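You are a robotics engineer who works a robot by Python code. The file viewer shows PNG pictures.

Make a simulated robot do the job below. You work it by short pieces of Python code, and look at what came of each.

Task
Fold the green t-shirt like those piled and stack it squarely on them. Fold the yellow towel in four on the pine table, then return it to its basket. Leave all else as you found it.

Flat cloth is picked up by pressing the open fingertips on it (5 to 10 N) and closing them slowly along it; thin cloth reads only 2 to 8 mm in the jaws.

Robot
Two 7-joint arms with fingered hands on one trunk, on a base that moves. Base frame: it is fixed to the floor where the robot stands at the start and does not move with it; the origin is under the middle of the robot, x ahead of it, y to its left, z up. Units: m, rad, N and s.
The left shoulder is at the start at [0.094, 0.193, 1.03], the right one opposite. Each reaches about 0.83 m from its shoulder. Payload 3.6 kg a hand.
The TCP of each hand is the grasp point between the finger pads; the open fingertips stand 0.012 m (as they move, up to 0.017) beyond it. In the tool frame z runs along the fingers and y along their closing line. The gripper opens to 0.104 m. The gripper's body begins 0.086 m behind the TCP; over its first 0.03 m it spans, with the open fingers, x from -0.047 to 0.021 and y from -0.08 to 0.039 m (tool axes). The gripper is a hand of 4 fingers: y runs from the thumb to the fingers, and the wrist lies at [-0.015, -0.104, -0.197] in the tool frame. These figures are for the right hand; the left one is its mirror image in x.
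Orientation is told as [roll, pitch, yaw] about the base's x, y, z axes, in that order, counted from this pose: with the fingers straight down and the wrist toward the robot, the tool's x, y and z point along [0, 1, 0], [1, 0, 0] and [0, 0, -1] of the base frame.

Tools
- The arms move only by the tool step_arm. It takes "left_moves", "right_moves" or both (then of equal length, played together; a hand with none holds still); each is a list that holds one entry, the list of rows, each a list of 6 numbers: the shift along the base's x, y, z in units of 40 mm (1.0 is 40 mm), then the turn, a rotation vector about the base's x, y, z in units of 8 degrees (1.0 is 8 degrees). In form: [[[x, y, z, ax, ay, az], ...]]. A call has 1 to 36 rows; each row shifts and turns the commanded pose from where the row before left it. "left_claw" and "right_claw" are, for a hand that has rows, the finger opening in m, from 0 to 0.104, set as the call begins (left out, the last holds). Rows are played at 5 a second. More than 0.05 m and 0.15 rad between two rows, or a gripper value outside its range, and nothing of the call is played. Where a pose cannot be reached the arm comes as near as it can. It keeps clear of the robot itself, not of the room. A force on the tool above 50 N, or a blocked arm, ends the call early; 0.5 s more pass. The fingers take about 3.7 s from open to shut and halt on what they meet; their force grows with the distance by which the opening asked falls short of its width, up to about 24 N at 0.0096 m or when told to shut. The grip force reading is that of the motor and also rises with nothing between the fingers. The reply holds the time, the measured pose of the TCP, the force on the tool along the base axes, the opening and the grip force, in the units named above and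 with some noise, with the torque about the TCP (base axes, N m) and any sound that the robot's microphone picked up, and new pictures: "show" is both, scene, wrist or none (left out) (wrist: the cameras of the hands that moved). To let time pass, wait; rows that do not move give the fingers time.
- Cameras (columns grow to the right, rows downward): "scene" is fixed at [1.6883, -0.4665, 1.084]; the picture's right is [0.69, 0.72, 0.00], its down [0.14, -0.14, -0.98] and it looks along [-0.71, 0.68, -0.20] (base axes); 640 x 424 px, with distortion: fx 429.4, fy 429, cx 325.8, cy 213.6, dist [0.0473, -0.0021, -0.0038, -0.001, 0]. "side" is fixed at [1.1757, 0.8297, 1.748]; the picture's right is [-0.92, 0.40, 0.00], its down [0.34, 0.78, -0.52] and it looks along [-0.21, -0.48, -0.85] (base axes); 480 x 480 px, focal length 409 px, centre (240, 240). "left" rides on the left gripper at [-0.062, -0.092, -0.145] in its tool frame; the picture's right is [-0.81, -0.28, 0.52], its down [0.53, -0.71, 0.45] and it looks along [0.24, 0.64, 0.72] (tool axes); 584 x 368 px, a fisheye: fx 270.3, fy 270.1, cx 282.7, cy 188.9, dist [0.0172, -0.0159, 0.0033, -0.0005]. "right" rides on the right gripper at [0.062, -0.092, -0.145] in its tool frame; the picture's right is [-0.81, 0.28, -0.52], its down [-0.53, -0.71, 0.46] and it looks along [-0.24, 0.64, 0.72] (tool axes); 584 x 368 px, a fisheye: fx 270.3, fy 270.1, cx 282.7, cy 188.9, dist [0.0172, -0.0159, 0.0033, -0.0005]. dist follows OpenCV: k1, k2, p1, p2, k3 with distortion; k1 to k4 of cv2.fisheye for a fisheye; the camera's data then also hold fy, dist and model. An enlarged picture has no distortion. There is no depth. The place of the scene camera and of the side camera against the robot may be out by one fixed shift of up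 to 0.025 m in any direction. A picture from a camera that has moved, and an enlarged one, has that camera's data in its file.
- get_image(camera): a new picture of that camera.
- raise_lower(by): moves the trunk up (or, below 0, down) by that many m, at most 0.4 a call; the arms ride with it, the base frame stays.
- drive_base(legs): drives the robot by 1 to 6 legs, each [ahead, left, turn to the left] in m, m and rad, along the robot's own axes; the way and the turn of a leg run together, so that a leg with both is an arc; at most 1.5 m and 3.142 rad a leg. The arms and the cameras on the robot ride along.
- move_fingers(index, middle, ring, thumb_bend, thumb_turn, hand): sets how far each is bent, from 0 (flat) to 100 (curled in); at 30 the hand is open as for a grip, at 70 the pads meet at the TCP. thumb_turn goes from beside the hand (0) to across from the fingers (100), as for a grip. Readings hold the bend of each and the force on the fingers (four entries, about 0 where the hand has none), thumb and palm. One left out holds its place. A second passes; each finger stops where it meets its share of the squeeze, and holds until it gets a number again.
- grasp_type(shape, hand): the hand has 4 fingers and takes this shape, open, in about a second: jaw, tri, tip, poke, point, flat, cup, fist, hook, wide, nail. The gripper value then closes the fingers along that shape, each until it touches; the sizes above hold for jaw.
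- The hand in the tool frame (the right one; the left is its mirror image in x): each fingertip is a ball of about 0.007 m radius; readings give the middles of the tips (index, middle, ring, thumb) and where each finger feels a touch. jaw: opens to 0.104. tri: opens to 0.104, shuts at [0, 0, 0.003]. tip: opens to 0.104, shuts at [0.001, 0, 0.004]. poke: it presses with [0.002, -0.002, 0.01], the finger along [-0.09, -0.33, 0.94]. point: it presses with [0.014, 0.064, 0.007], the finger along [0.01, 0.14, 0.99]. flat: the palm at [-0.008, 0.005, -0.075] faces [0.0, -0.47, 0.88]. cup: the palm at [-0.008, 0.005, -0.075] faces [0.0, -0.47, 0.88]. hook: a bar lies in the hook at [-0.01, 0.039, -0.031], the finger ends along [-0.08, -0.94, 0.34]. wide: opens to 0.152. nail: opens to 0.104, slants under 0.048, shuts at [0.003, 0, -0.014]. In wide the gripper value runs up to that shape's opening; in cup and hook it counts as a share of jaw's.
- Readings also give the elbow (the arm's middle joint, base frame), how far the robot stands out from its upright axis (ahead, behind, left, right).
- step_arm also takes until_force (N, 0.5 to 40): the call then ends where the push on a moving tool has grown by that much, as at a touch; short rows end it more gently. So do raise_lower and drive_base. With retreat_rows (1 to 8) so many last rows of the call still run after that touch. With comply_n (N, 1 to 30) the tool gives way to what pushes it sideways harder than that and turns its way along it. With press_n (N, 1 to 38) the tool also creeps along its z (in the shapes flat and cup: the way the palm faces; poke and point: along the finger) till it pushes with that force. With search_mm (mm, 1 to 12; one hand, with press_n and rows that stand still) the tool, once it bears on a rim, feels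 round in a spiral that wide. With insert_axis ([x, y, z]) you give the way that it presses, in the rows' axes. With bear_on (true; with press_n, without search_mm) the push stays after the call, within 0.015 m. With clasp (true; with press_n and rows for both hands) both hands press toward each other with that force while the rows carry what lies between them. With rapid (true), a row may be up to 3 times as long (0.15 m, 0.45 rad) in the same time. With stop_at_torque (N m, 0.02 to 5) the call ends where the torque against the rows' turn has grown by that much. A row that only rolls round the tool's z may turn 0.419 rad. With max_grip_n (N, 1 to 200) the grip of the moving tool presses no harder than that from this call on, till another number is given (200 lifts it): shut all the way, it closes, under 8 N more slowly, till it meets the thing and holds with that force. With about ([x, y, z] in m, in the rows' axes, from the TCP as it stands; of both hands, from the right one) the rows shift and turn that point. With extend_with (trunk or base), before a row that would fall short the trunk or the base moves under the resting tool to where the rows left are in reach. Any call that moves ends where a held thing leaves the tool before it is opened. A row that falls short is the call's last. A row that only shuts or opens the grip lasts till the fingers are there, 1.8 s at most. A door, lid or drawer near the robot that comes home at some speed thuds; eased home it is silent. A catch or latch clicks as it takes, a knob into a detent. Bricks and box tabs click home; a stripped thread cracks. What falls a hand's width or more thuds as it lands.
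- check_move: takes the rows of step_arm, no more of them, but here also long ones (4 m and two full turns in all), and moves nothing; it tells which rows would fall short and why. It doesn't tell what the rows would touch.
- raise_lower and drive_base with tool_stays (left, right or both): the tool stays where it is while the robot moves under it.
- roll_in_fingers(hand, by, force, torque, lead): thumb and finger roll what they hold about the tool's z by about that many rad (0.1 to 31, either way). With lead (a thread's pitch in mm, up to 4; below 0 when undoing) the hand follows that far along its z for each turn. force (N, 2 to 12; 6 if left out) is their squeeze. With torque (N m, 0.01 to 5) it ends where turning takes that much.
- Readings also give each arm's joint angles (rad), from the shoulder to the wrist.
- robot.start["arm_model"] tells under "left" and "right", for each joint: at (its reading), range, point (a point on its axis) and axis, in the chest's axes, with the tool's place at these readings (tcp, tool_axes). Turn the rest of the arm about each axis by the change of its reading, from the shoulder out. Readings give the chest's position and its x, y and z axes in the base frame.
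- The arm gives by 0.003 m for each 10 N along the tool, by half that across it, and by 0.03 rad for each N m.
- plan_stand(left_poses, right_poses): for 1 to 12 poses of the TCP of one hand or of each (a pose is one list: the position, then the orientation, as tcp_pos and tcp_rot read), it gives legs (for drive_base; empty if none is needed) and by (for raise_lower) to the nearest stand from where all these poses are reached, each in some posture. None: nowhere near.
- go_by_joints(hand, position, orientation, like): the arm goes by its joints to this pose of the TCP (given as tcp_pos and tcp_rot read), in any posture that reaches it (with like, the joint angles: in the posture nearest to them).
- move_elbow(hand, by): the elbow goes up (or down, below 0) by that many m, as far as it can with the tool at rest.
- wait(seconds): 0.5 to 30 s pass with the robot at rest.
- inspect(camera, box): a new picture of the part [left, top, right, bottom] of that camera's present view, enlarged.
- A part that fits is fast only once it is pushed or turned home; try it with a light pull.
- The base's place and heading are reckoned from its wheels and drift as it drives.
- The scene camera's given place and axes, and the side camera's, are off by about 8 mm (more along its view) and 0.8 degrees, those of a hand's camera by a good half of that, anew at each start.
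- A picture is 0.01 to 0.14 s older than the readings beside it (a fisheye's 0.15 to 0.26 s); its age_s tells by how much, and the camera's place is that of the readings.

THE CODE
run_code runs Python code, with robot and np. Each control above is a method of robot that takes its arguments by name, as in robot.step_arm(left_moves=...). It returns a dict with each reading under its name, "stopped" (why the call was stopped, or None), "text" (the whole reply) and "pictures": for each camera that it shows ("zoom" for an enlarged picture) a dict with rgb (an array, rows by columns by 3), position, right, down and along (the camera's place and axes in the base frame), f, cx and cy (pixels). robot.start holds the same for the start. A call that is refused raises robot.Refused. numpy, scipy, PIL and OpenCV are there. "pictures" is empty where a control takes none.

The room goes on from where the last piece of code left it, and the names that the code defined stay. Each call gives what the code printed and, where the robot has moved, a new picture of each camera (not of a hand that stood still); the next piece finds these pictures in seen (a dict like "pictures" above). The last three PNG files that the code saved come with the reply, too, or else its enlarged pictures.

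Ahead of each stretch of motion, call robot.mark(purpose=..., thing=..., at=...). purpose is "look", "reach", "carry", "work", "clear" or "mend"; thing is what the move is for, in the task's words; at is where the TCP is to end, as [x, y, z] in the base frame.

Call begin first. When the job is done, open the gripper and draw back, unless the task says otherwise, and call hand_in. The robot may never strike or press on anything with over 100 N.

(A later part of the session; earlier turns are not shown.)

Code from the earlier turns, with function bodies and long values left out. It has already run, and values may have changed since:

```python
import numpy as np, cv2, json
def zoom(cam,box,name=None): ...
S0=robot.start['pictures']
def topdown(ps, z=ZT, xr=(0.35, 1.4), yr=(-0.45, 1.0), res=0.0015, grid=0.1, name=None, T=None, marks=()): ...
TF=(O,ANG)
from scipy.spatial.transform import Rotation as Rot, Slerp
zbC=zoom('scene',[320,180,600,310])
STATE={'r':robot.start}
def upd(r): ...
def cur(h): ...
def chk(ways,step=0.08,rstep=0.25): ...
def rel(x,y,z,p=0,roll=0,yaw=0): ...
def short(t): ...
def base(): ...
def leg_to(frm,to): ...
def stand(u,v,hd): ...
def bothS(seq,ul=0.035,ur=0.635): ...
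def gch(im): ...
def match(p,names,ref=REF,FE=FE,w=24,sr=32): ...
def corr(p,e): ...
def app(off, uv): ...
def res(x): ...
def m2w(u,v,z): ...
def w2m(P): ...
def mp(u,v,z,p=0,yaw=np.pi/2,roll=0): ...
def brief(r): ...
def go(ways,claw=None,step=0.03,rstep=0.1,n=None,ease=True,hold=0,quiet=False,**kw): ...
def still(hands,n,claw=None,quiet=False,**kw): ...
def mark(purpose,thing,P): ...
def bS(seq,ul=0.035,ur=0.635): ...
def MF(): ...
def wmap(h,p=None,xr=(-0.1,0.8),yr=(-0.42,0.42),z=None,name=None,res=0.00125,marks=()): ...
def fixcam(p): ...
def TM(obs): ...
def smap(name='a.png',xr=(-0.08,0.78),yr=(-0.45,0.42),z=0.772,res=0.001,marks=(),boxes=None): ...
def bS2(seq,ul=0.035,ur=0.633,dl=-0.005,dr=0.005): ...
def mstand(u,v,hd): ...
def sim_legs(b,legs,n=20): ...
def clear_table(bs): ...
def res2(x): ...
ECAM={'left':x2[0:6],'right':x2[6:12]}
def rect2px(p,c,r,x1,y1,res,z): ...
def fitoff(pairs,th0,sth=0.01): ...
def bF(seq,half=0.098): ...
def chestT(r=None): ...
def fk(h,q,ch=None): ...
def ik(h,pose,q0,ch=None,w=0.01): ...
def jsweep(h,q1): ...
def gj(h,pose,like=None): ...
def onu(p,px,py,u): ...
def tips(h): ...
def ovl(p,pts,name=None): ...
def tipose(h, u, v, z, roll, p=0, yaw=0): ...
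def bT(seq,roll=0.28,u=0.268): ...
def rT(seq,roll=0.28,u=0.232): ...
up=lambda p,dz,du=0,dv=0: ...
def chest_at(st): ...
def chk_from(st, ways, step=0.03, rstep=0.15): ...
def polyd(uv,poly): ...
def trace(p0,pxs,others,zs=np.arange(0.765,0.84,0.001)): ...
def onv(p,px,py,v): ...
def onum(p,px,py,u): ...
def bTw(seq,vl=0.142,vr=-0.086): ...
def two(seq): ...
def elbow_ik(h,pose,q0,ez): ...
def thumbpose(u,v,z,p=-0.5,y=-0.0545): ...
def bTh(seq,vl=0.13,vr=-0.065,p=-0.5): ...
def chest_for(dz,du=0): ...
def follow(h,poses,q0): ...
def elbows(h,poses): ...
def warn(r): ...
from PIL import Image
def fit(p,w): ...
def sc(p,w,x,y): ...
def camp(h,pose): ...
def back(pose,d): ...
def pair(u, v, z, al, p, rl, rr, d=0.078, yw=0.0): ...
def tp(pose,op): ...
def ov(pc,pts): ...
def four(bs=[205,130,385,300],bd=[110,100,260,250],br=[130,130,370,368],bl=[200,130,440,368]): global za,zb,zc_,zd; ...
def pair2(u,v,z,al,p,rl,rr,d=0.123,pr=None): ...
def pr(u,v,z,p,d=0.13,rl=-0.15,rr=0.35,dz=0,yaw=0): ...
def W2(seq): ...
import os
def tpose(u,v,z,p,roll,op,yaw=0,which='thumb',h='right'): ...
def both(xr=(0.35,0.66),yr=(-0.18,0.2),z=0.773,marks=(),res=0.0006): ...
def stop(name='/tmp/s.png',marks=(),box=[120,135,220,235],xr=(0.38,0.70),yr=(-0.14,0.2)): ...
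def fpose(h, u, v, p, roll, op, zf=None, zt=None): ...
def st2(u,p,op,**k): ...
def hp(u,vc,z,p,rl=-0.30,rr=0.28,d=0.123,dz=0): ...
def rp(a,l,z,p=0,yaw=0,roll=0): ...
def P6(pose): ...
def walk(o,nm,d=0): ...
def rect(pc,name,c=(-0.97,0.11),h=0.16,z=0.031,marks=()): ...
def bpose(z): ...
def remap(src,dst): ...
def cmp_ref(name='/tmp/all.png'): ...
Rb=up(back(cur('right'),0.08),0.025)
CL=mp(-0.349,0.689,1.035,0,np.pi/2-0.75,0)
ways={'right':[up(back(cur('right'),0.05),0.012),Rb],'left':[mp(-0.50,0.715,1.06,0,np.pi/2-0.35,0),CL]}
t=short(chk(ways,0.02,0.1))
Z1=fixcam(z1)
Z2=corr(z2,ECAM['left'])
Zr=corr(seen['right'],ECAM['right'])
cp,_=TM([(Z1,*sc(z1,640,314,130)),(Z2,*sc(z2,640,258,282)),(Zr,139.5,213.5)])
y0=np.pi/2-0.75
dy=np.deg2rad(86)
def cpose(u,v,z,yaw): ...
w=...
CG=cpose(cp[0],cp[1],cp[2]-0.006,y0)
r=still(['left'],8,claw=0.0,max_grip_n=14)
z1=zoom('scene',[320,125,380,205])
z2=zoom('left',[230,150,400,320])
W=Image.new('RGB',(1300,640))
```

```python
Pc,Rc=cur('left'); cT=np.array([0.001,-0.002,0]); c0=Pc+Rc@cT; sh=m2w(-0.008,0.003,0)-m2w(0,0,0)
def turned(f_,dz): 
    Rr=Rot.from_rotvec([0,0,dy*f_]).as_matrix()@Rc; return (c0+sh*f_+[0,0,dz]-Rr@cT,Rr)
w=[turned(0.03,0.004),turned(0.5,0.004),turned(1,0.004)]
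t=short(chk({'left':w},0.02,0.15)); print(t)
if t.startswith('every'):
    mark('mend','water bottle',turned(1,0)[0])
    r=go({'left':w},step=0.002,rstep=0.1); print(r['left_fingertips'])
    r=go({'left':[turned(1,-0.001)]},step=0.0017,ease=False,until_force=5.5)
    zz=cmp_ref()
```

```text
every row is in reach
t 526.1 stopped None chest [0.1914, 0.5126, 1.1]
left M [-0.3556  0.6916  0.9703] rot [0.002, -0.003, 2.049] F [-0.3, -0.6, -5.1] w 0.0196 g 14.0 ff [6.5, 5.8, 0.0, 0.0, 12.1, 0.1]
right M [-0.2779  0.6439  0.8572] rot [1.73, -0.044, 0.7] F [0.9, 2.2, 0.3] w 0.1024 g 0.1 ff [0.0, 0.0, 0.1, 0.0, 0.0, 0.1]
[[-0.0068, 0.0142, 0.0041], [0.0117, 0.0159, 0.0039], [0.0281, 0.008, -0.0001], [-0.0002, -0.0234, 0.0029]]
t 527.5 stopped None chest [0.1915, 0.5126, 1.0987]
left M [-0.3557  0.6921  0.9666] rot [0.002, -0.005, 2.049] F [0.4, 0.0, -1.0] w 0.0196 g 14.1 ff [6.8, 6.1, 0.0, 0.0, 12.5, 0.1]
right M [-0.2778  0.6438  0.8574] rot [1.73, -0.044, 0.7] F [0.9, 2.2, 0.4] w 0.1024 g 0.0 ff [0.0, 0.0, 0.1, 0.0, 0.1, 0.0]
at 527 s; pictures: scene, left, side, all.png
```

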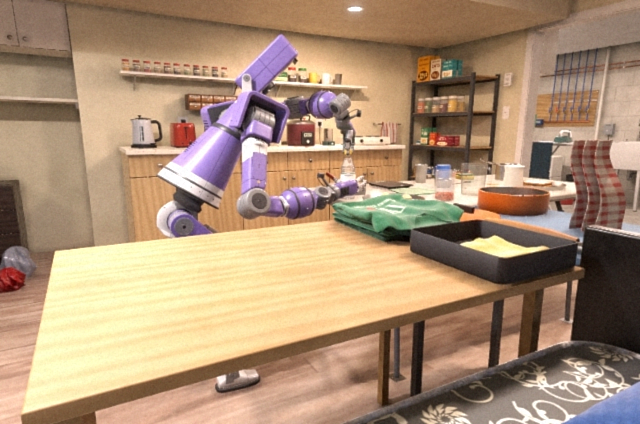

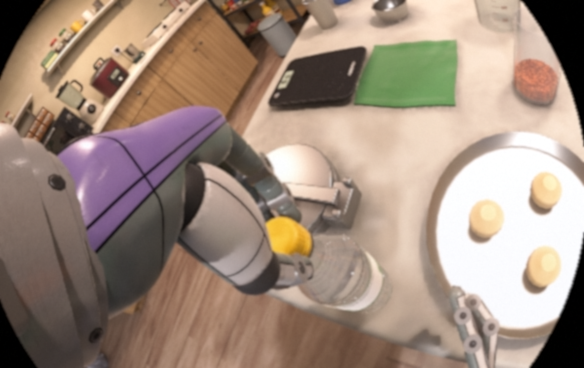

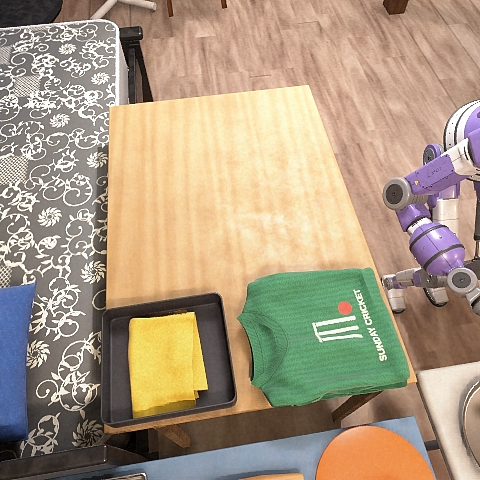

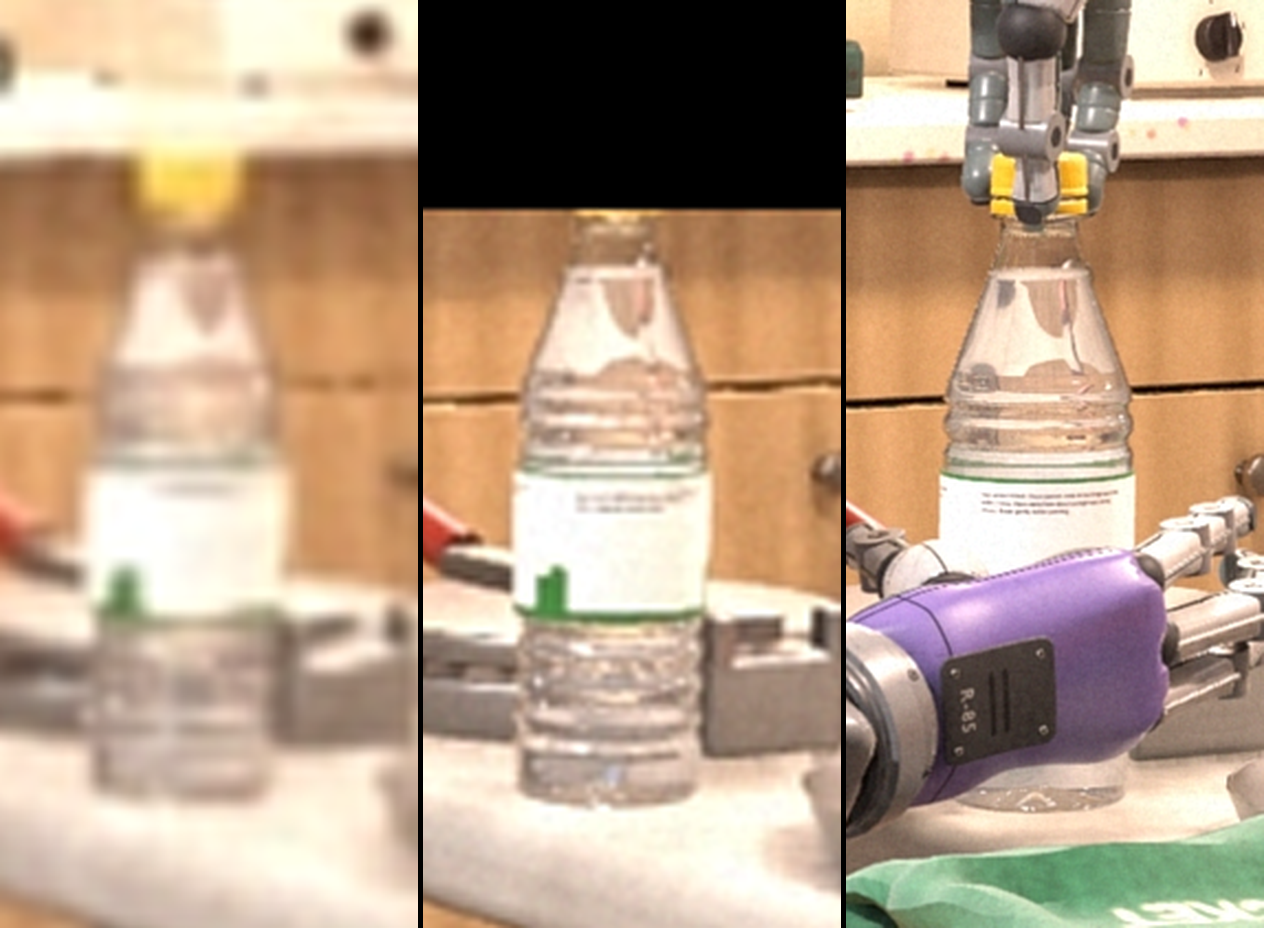

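```python
dy=np.deg2rad(95)
mark('mend','water bottle',turned(1,0)[0])
r=go({'left':[turned(1,0.0002)]},n=2,ease=False,quiet=True)
mark('clear','water bottle',rp(0.45,0.1,1.07)[0])
r=still(['left'],6,claw=0.07,max_grip_n=200); print(r['left_fingertips'])
Lc=cur('left'); Rr=cur('right')
Rend=(rp(0.40,-0.17,0.90)[0],rp(0,0,0,0,-0.55,np.pi/2)[1])
ways={'left':[up(Lc,0.045),up(Lc,0.095,-0.04,-0.02),rp(0.50,0.13,1.08,0,0.1,0)],'right':[up(back(Rr,0.015),0.005,0,-0.02),up(back(Rr,0.02),0.025,0,-0.055),Rend]}
t=short(chk(ways,0.02,0.1)); print(t, elbows('right',ways['right']).round(2)[::2], elbows('left',ways['left'])[-1].round(2))
if t.startswith('every'):
    r=go(ways,step=0.02,rstep=0.09,claw={'left':0.095}); print(r['stands out'])
    zz=cmp_ref()
```

```text
t 531.2 stopped None chest [0.1913, 0.5123, 1.0998]
left M [-0.3557  0.6914  0.9664] rot [0.0, -0.002, 2.213] F [-0.2, -0.2, 0.2] w 0.0696 g 0.1 ff [0.0, 0.0, 0.1, 0.0, 0.0, 0.0]
right M [-0.2778  0.6437  0.8574] rot [1.73, -0.044, 0.7] F [1.2, 2.4, 0.4] w 0.1024 g 0.2 ff [0.1, 0.0, 0.0, 0.0, 0.1, 0.0]
[[-0.0062, 0.042, 0.0033], [0.011, 0.0425, 0.0039], [0.0282, 0.043, 0.0011], [0.0, -0.0431, 0.0037]]
every row is in reach [[-0.13  0.14  0.82]
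 [-0.13  0.1   0.85]
 [-0.06  0.1   0.9 ]] [-0.85  0.45  1.2 ]
t 535.3 stopped None chest [0.1913, 0.5121, 1.1007]
left M [-0.588   0.6493  1.0787] rot [0.0, -0.009, 1.409] F [-0.1, -0.4, 0.4] w 0.0964 g 0.0 ff [0.0, 0.0, 0.0, 0.1, 0.1, 0.0]
right M [-0.2897  0.5537  0.8998] rot [1.571, -0.003, 0.757] F [1.3, 2.4, 0.3] w 0.1024 g 0.1 ff [0.0, 0.0, 0.0, 0.0, 0.0, 0.0]
[0.57, 0.28, 0.46, 0.47]
at 535 s; pictures: scene, right, left, side, all.png
```

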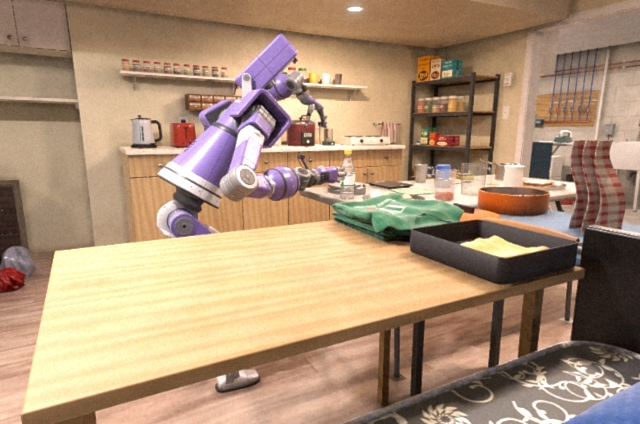

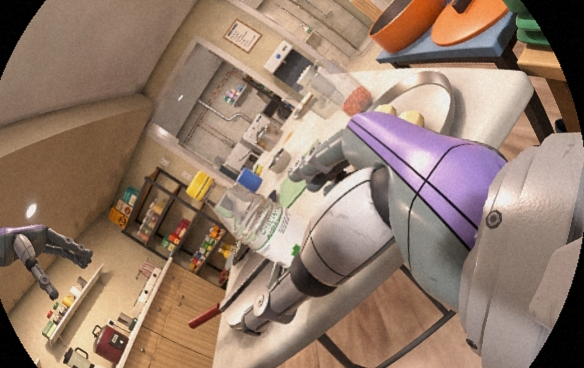

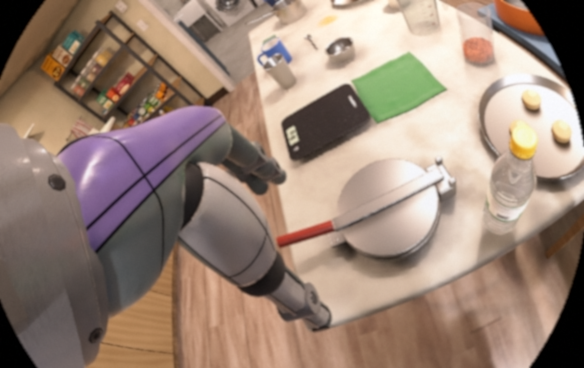

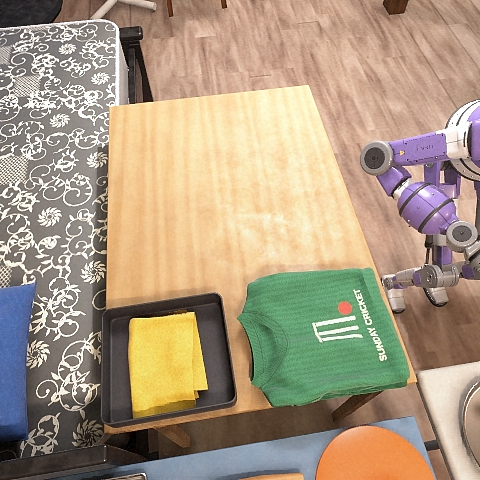

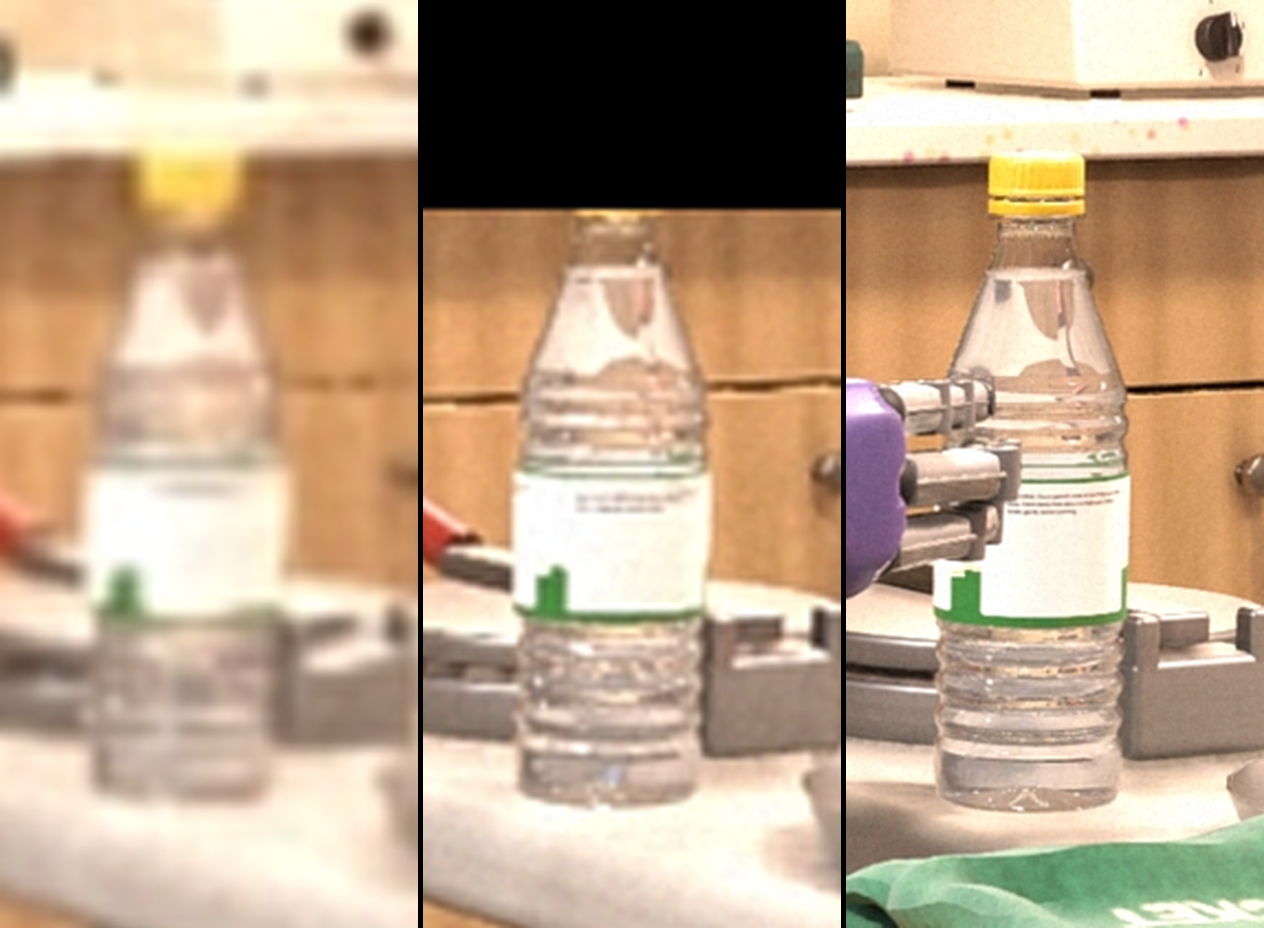

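```python
zp=zoom('side',[228,245,428,425]); zt=zoom('side',[95,280,245,430]); zq=zoom('scene',[325,185,475,255])
topdown([zp],z=0.835,T=TF,xr=(-0.03,0.45),yr=(0.3,0.74),res=0.0007,grid=0.05,name='/tmp/a.png')
topdown([S0['side']],z=0.815,T=TF,xr=(-0.03,0.45),yr=(0.3,0.74),res=0.0007,grid=0.05,name='/tmp/b.png')
a_,b_=Image.open('/tmp/a.png').copy(),Image.open('/tmp/b.png').copy()
W=Image.new('RGB',(1270,690)); W.paste(b_,(0,0)); W.paste(a_,(636,0)); os.remove('/tmp/a.png'); os.remove('/tmp/b.png'); W.save('/tmp/all.png')
W=Image.new('RGB',(1400,600)); W.paste(fit(zt,600),(0,0)); W.paste(fit(zq,790),(605,0)); W.save('/tmp/c.png')
```

```text
at 535 s; pictures: all.png, c.png
```

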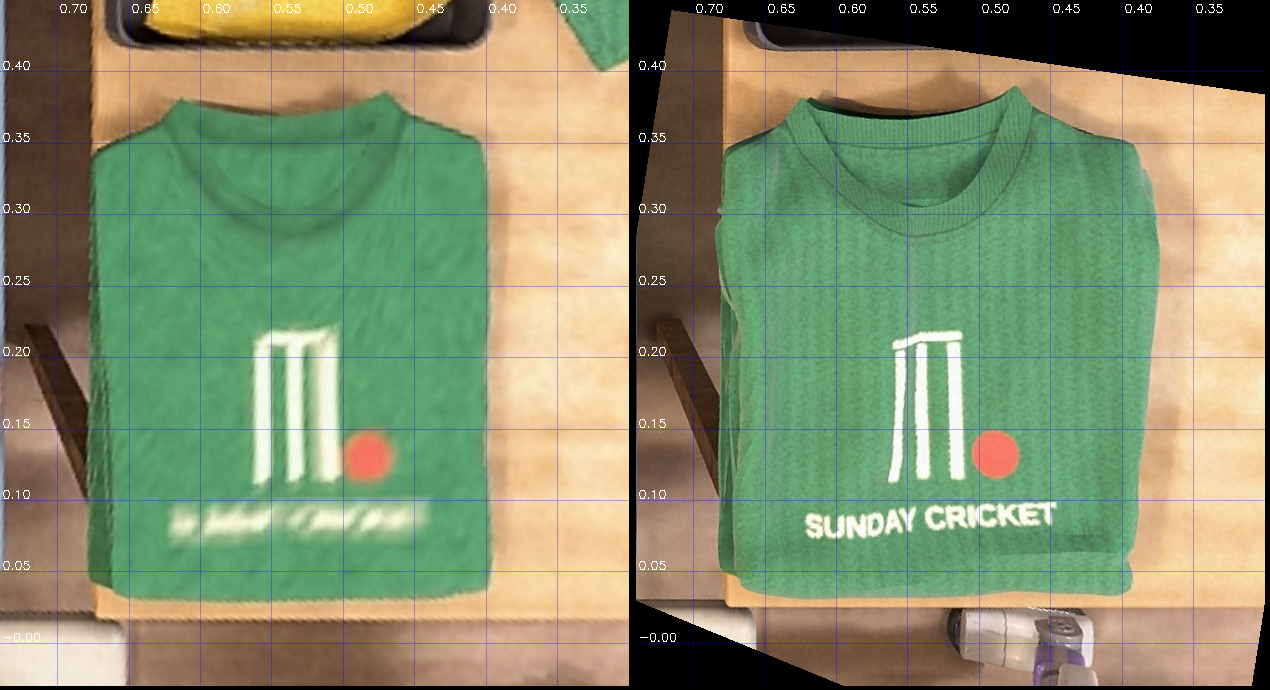

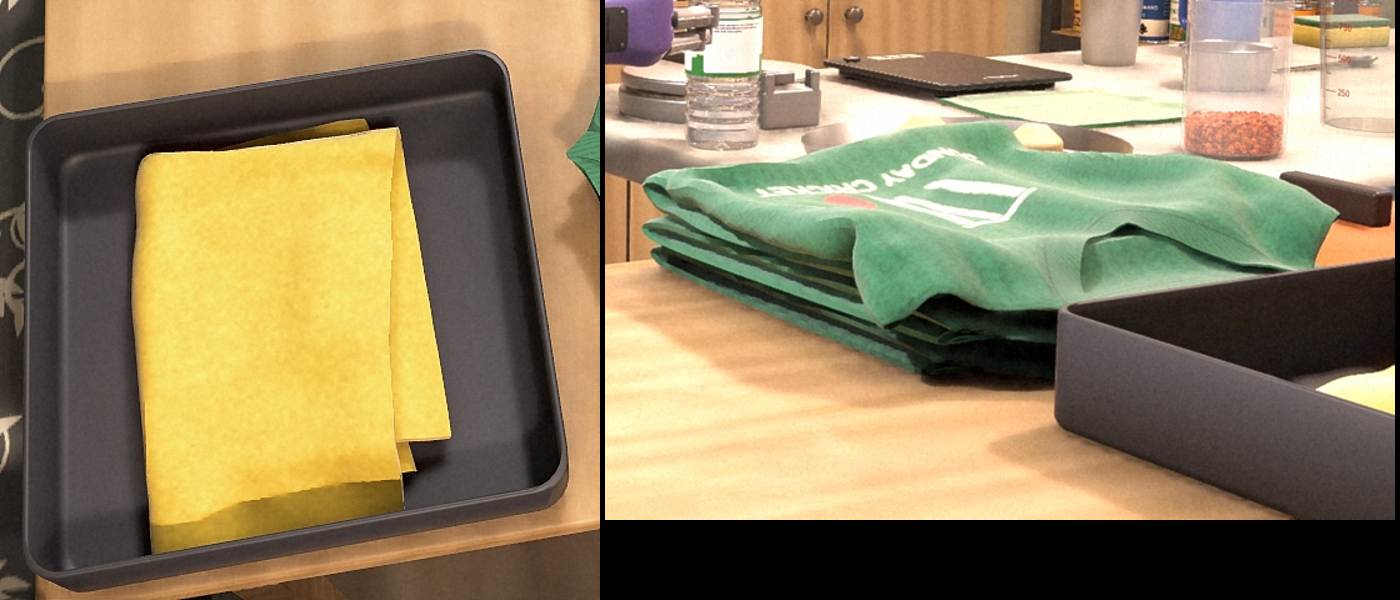

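```python
zn=zoom('scene',[320,154,596,336]); ref=remap(zbC,zn)
sd=robot.get_image(camera='side')['pictures']['side']
W=Image.new('RGB',(1290,910)); W.paste(Image.fromarray(ref),(0,0)); W.paste(Image.fromarray(zn['rgb']),(645,0))
W.paste(Image.fromarray(S0['side']['rgb']),(0,428)); W.paste(Image.fromarray(sd['rgb']),(645,428)); W.save('/tmp/all.png')
rr=STATE['r']; print({k:rr[k] for k in rr if 'width' in k or 'wrist_force' in k or 'grasp' in k})
```

```text
{'left_wrist_force': [-0.1, -0.4, 0.4], 'left_grip_width': 0.0964, 'left_grasp_force': 0.0, 'right_wrist_force': [1.3, 2.4, 0.3], 'right_grip_width': 0.1024, 'right_grasp_force': 0.1}
at 535 s; pictures: all.png
```

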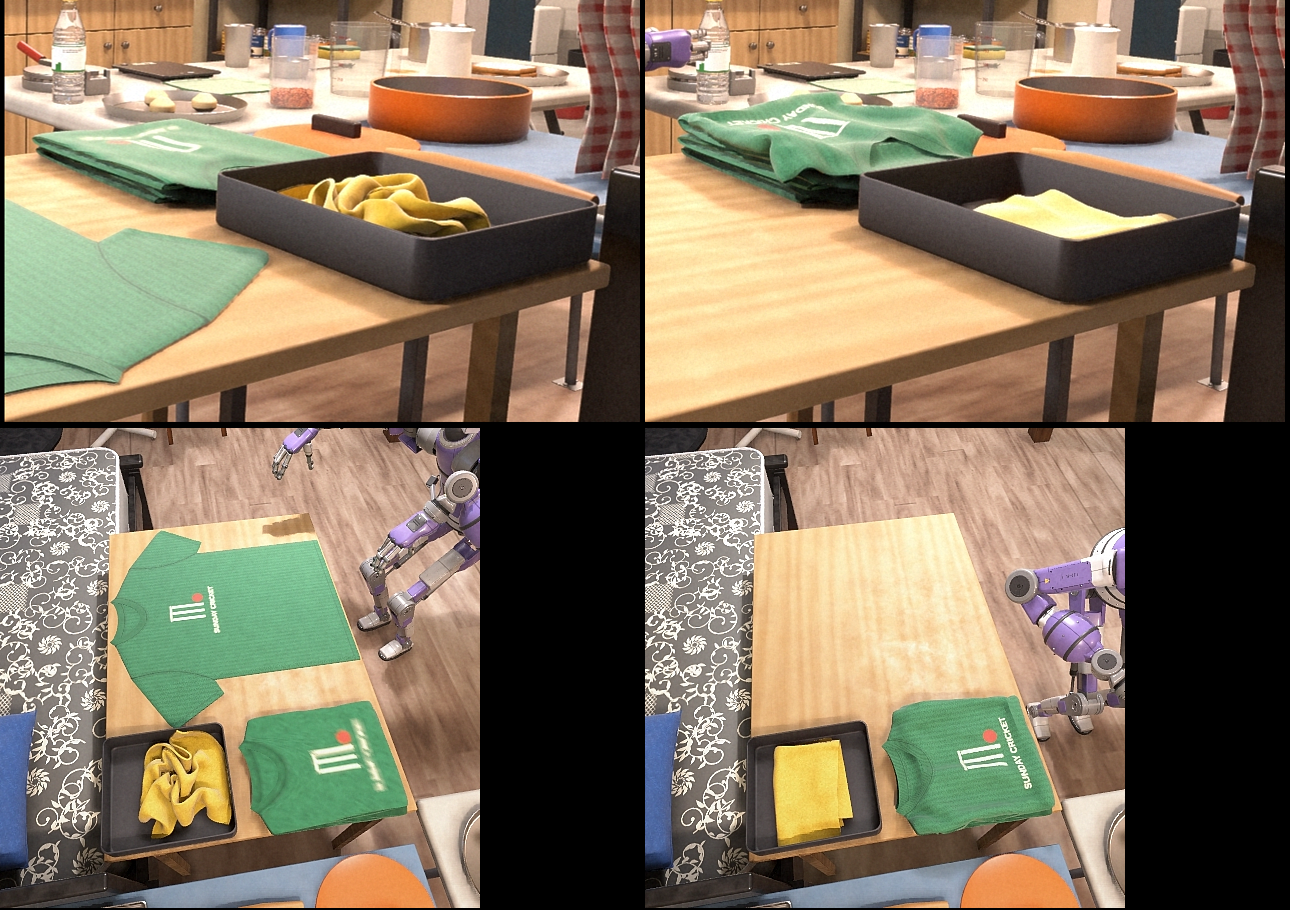

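Request:
hand_in()

```text
Handed in.
```

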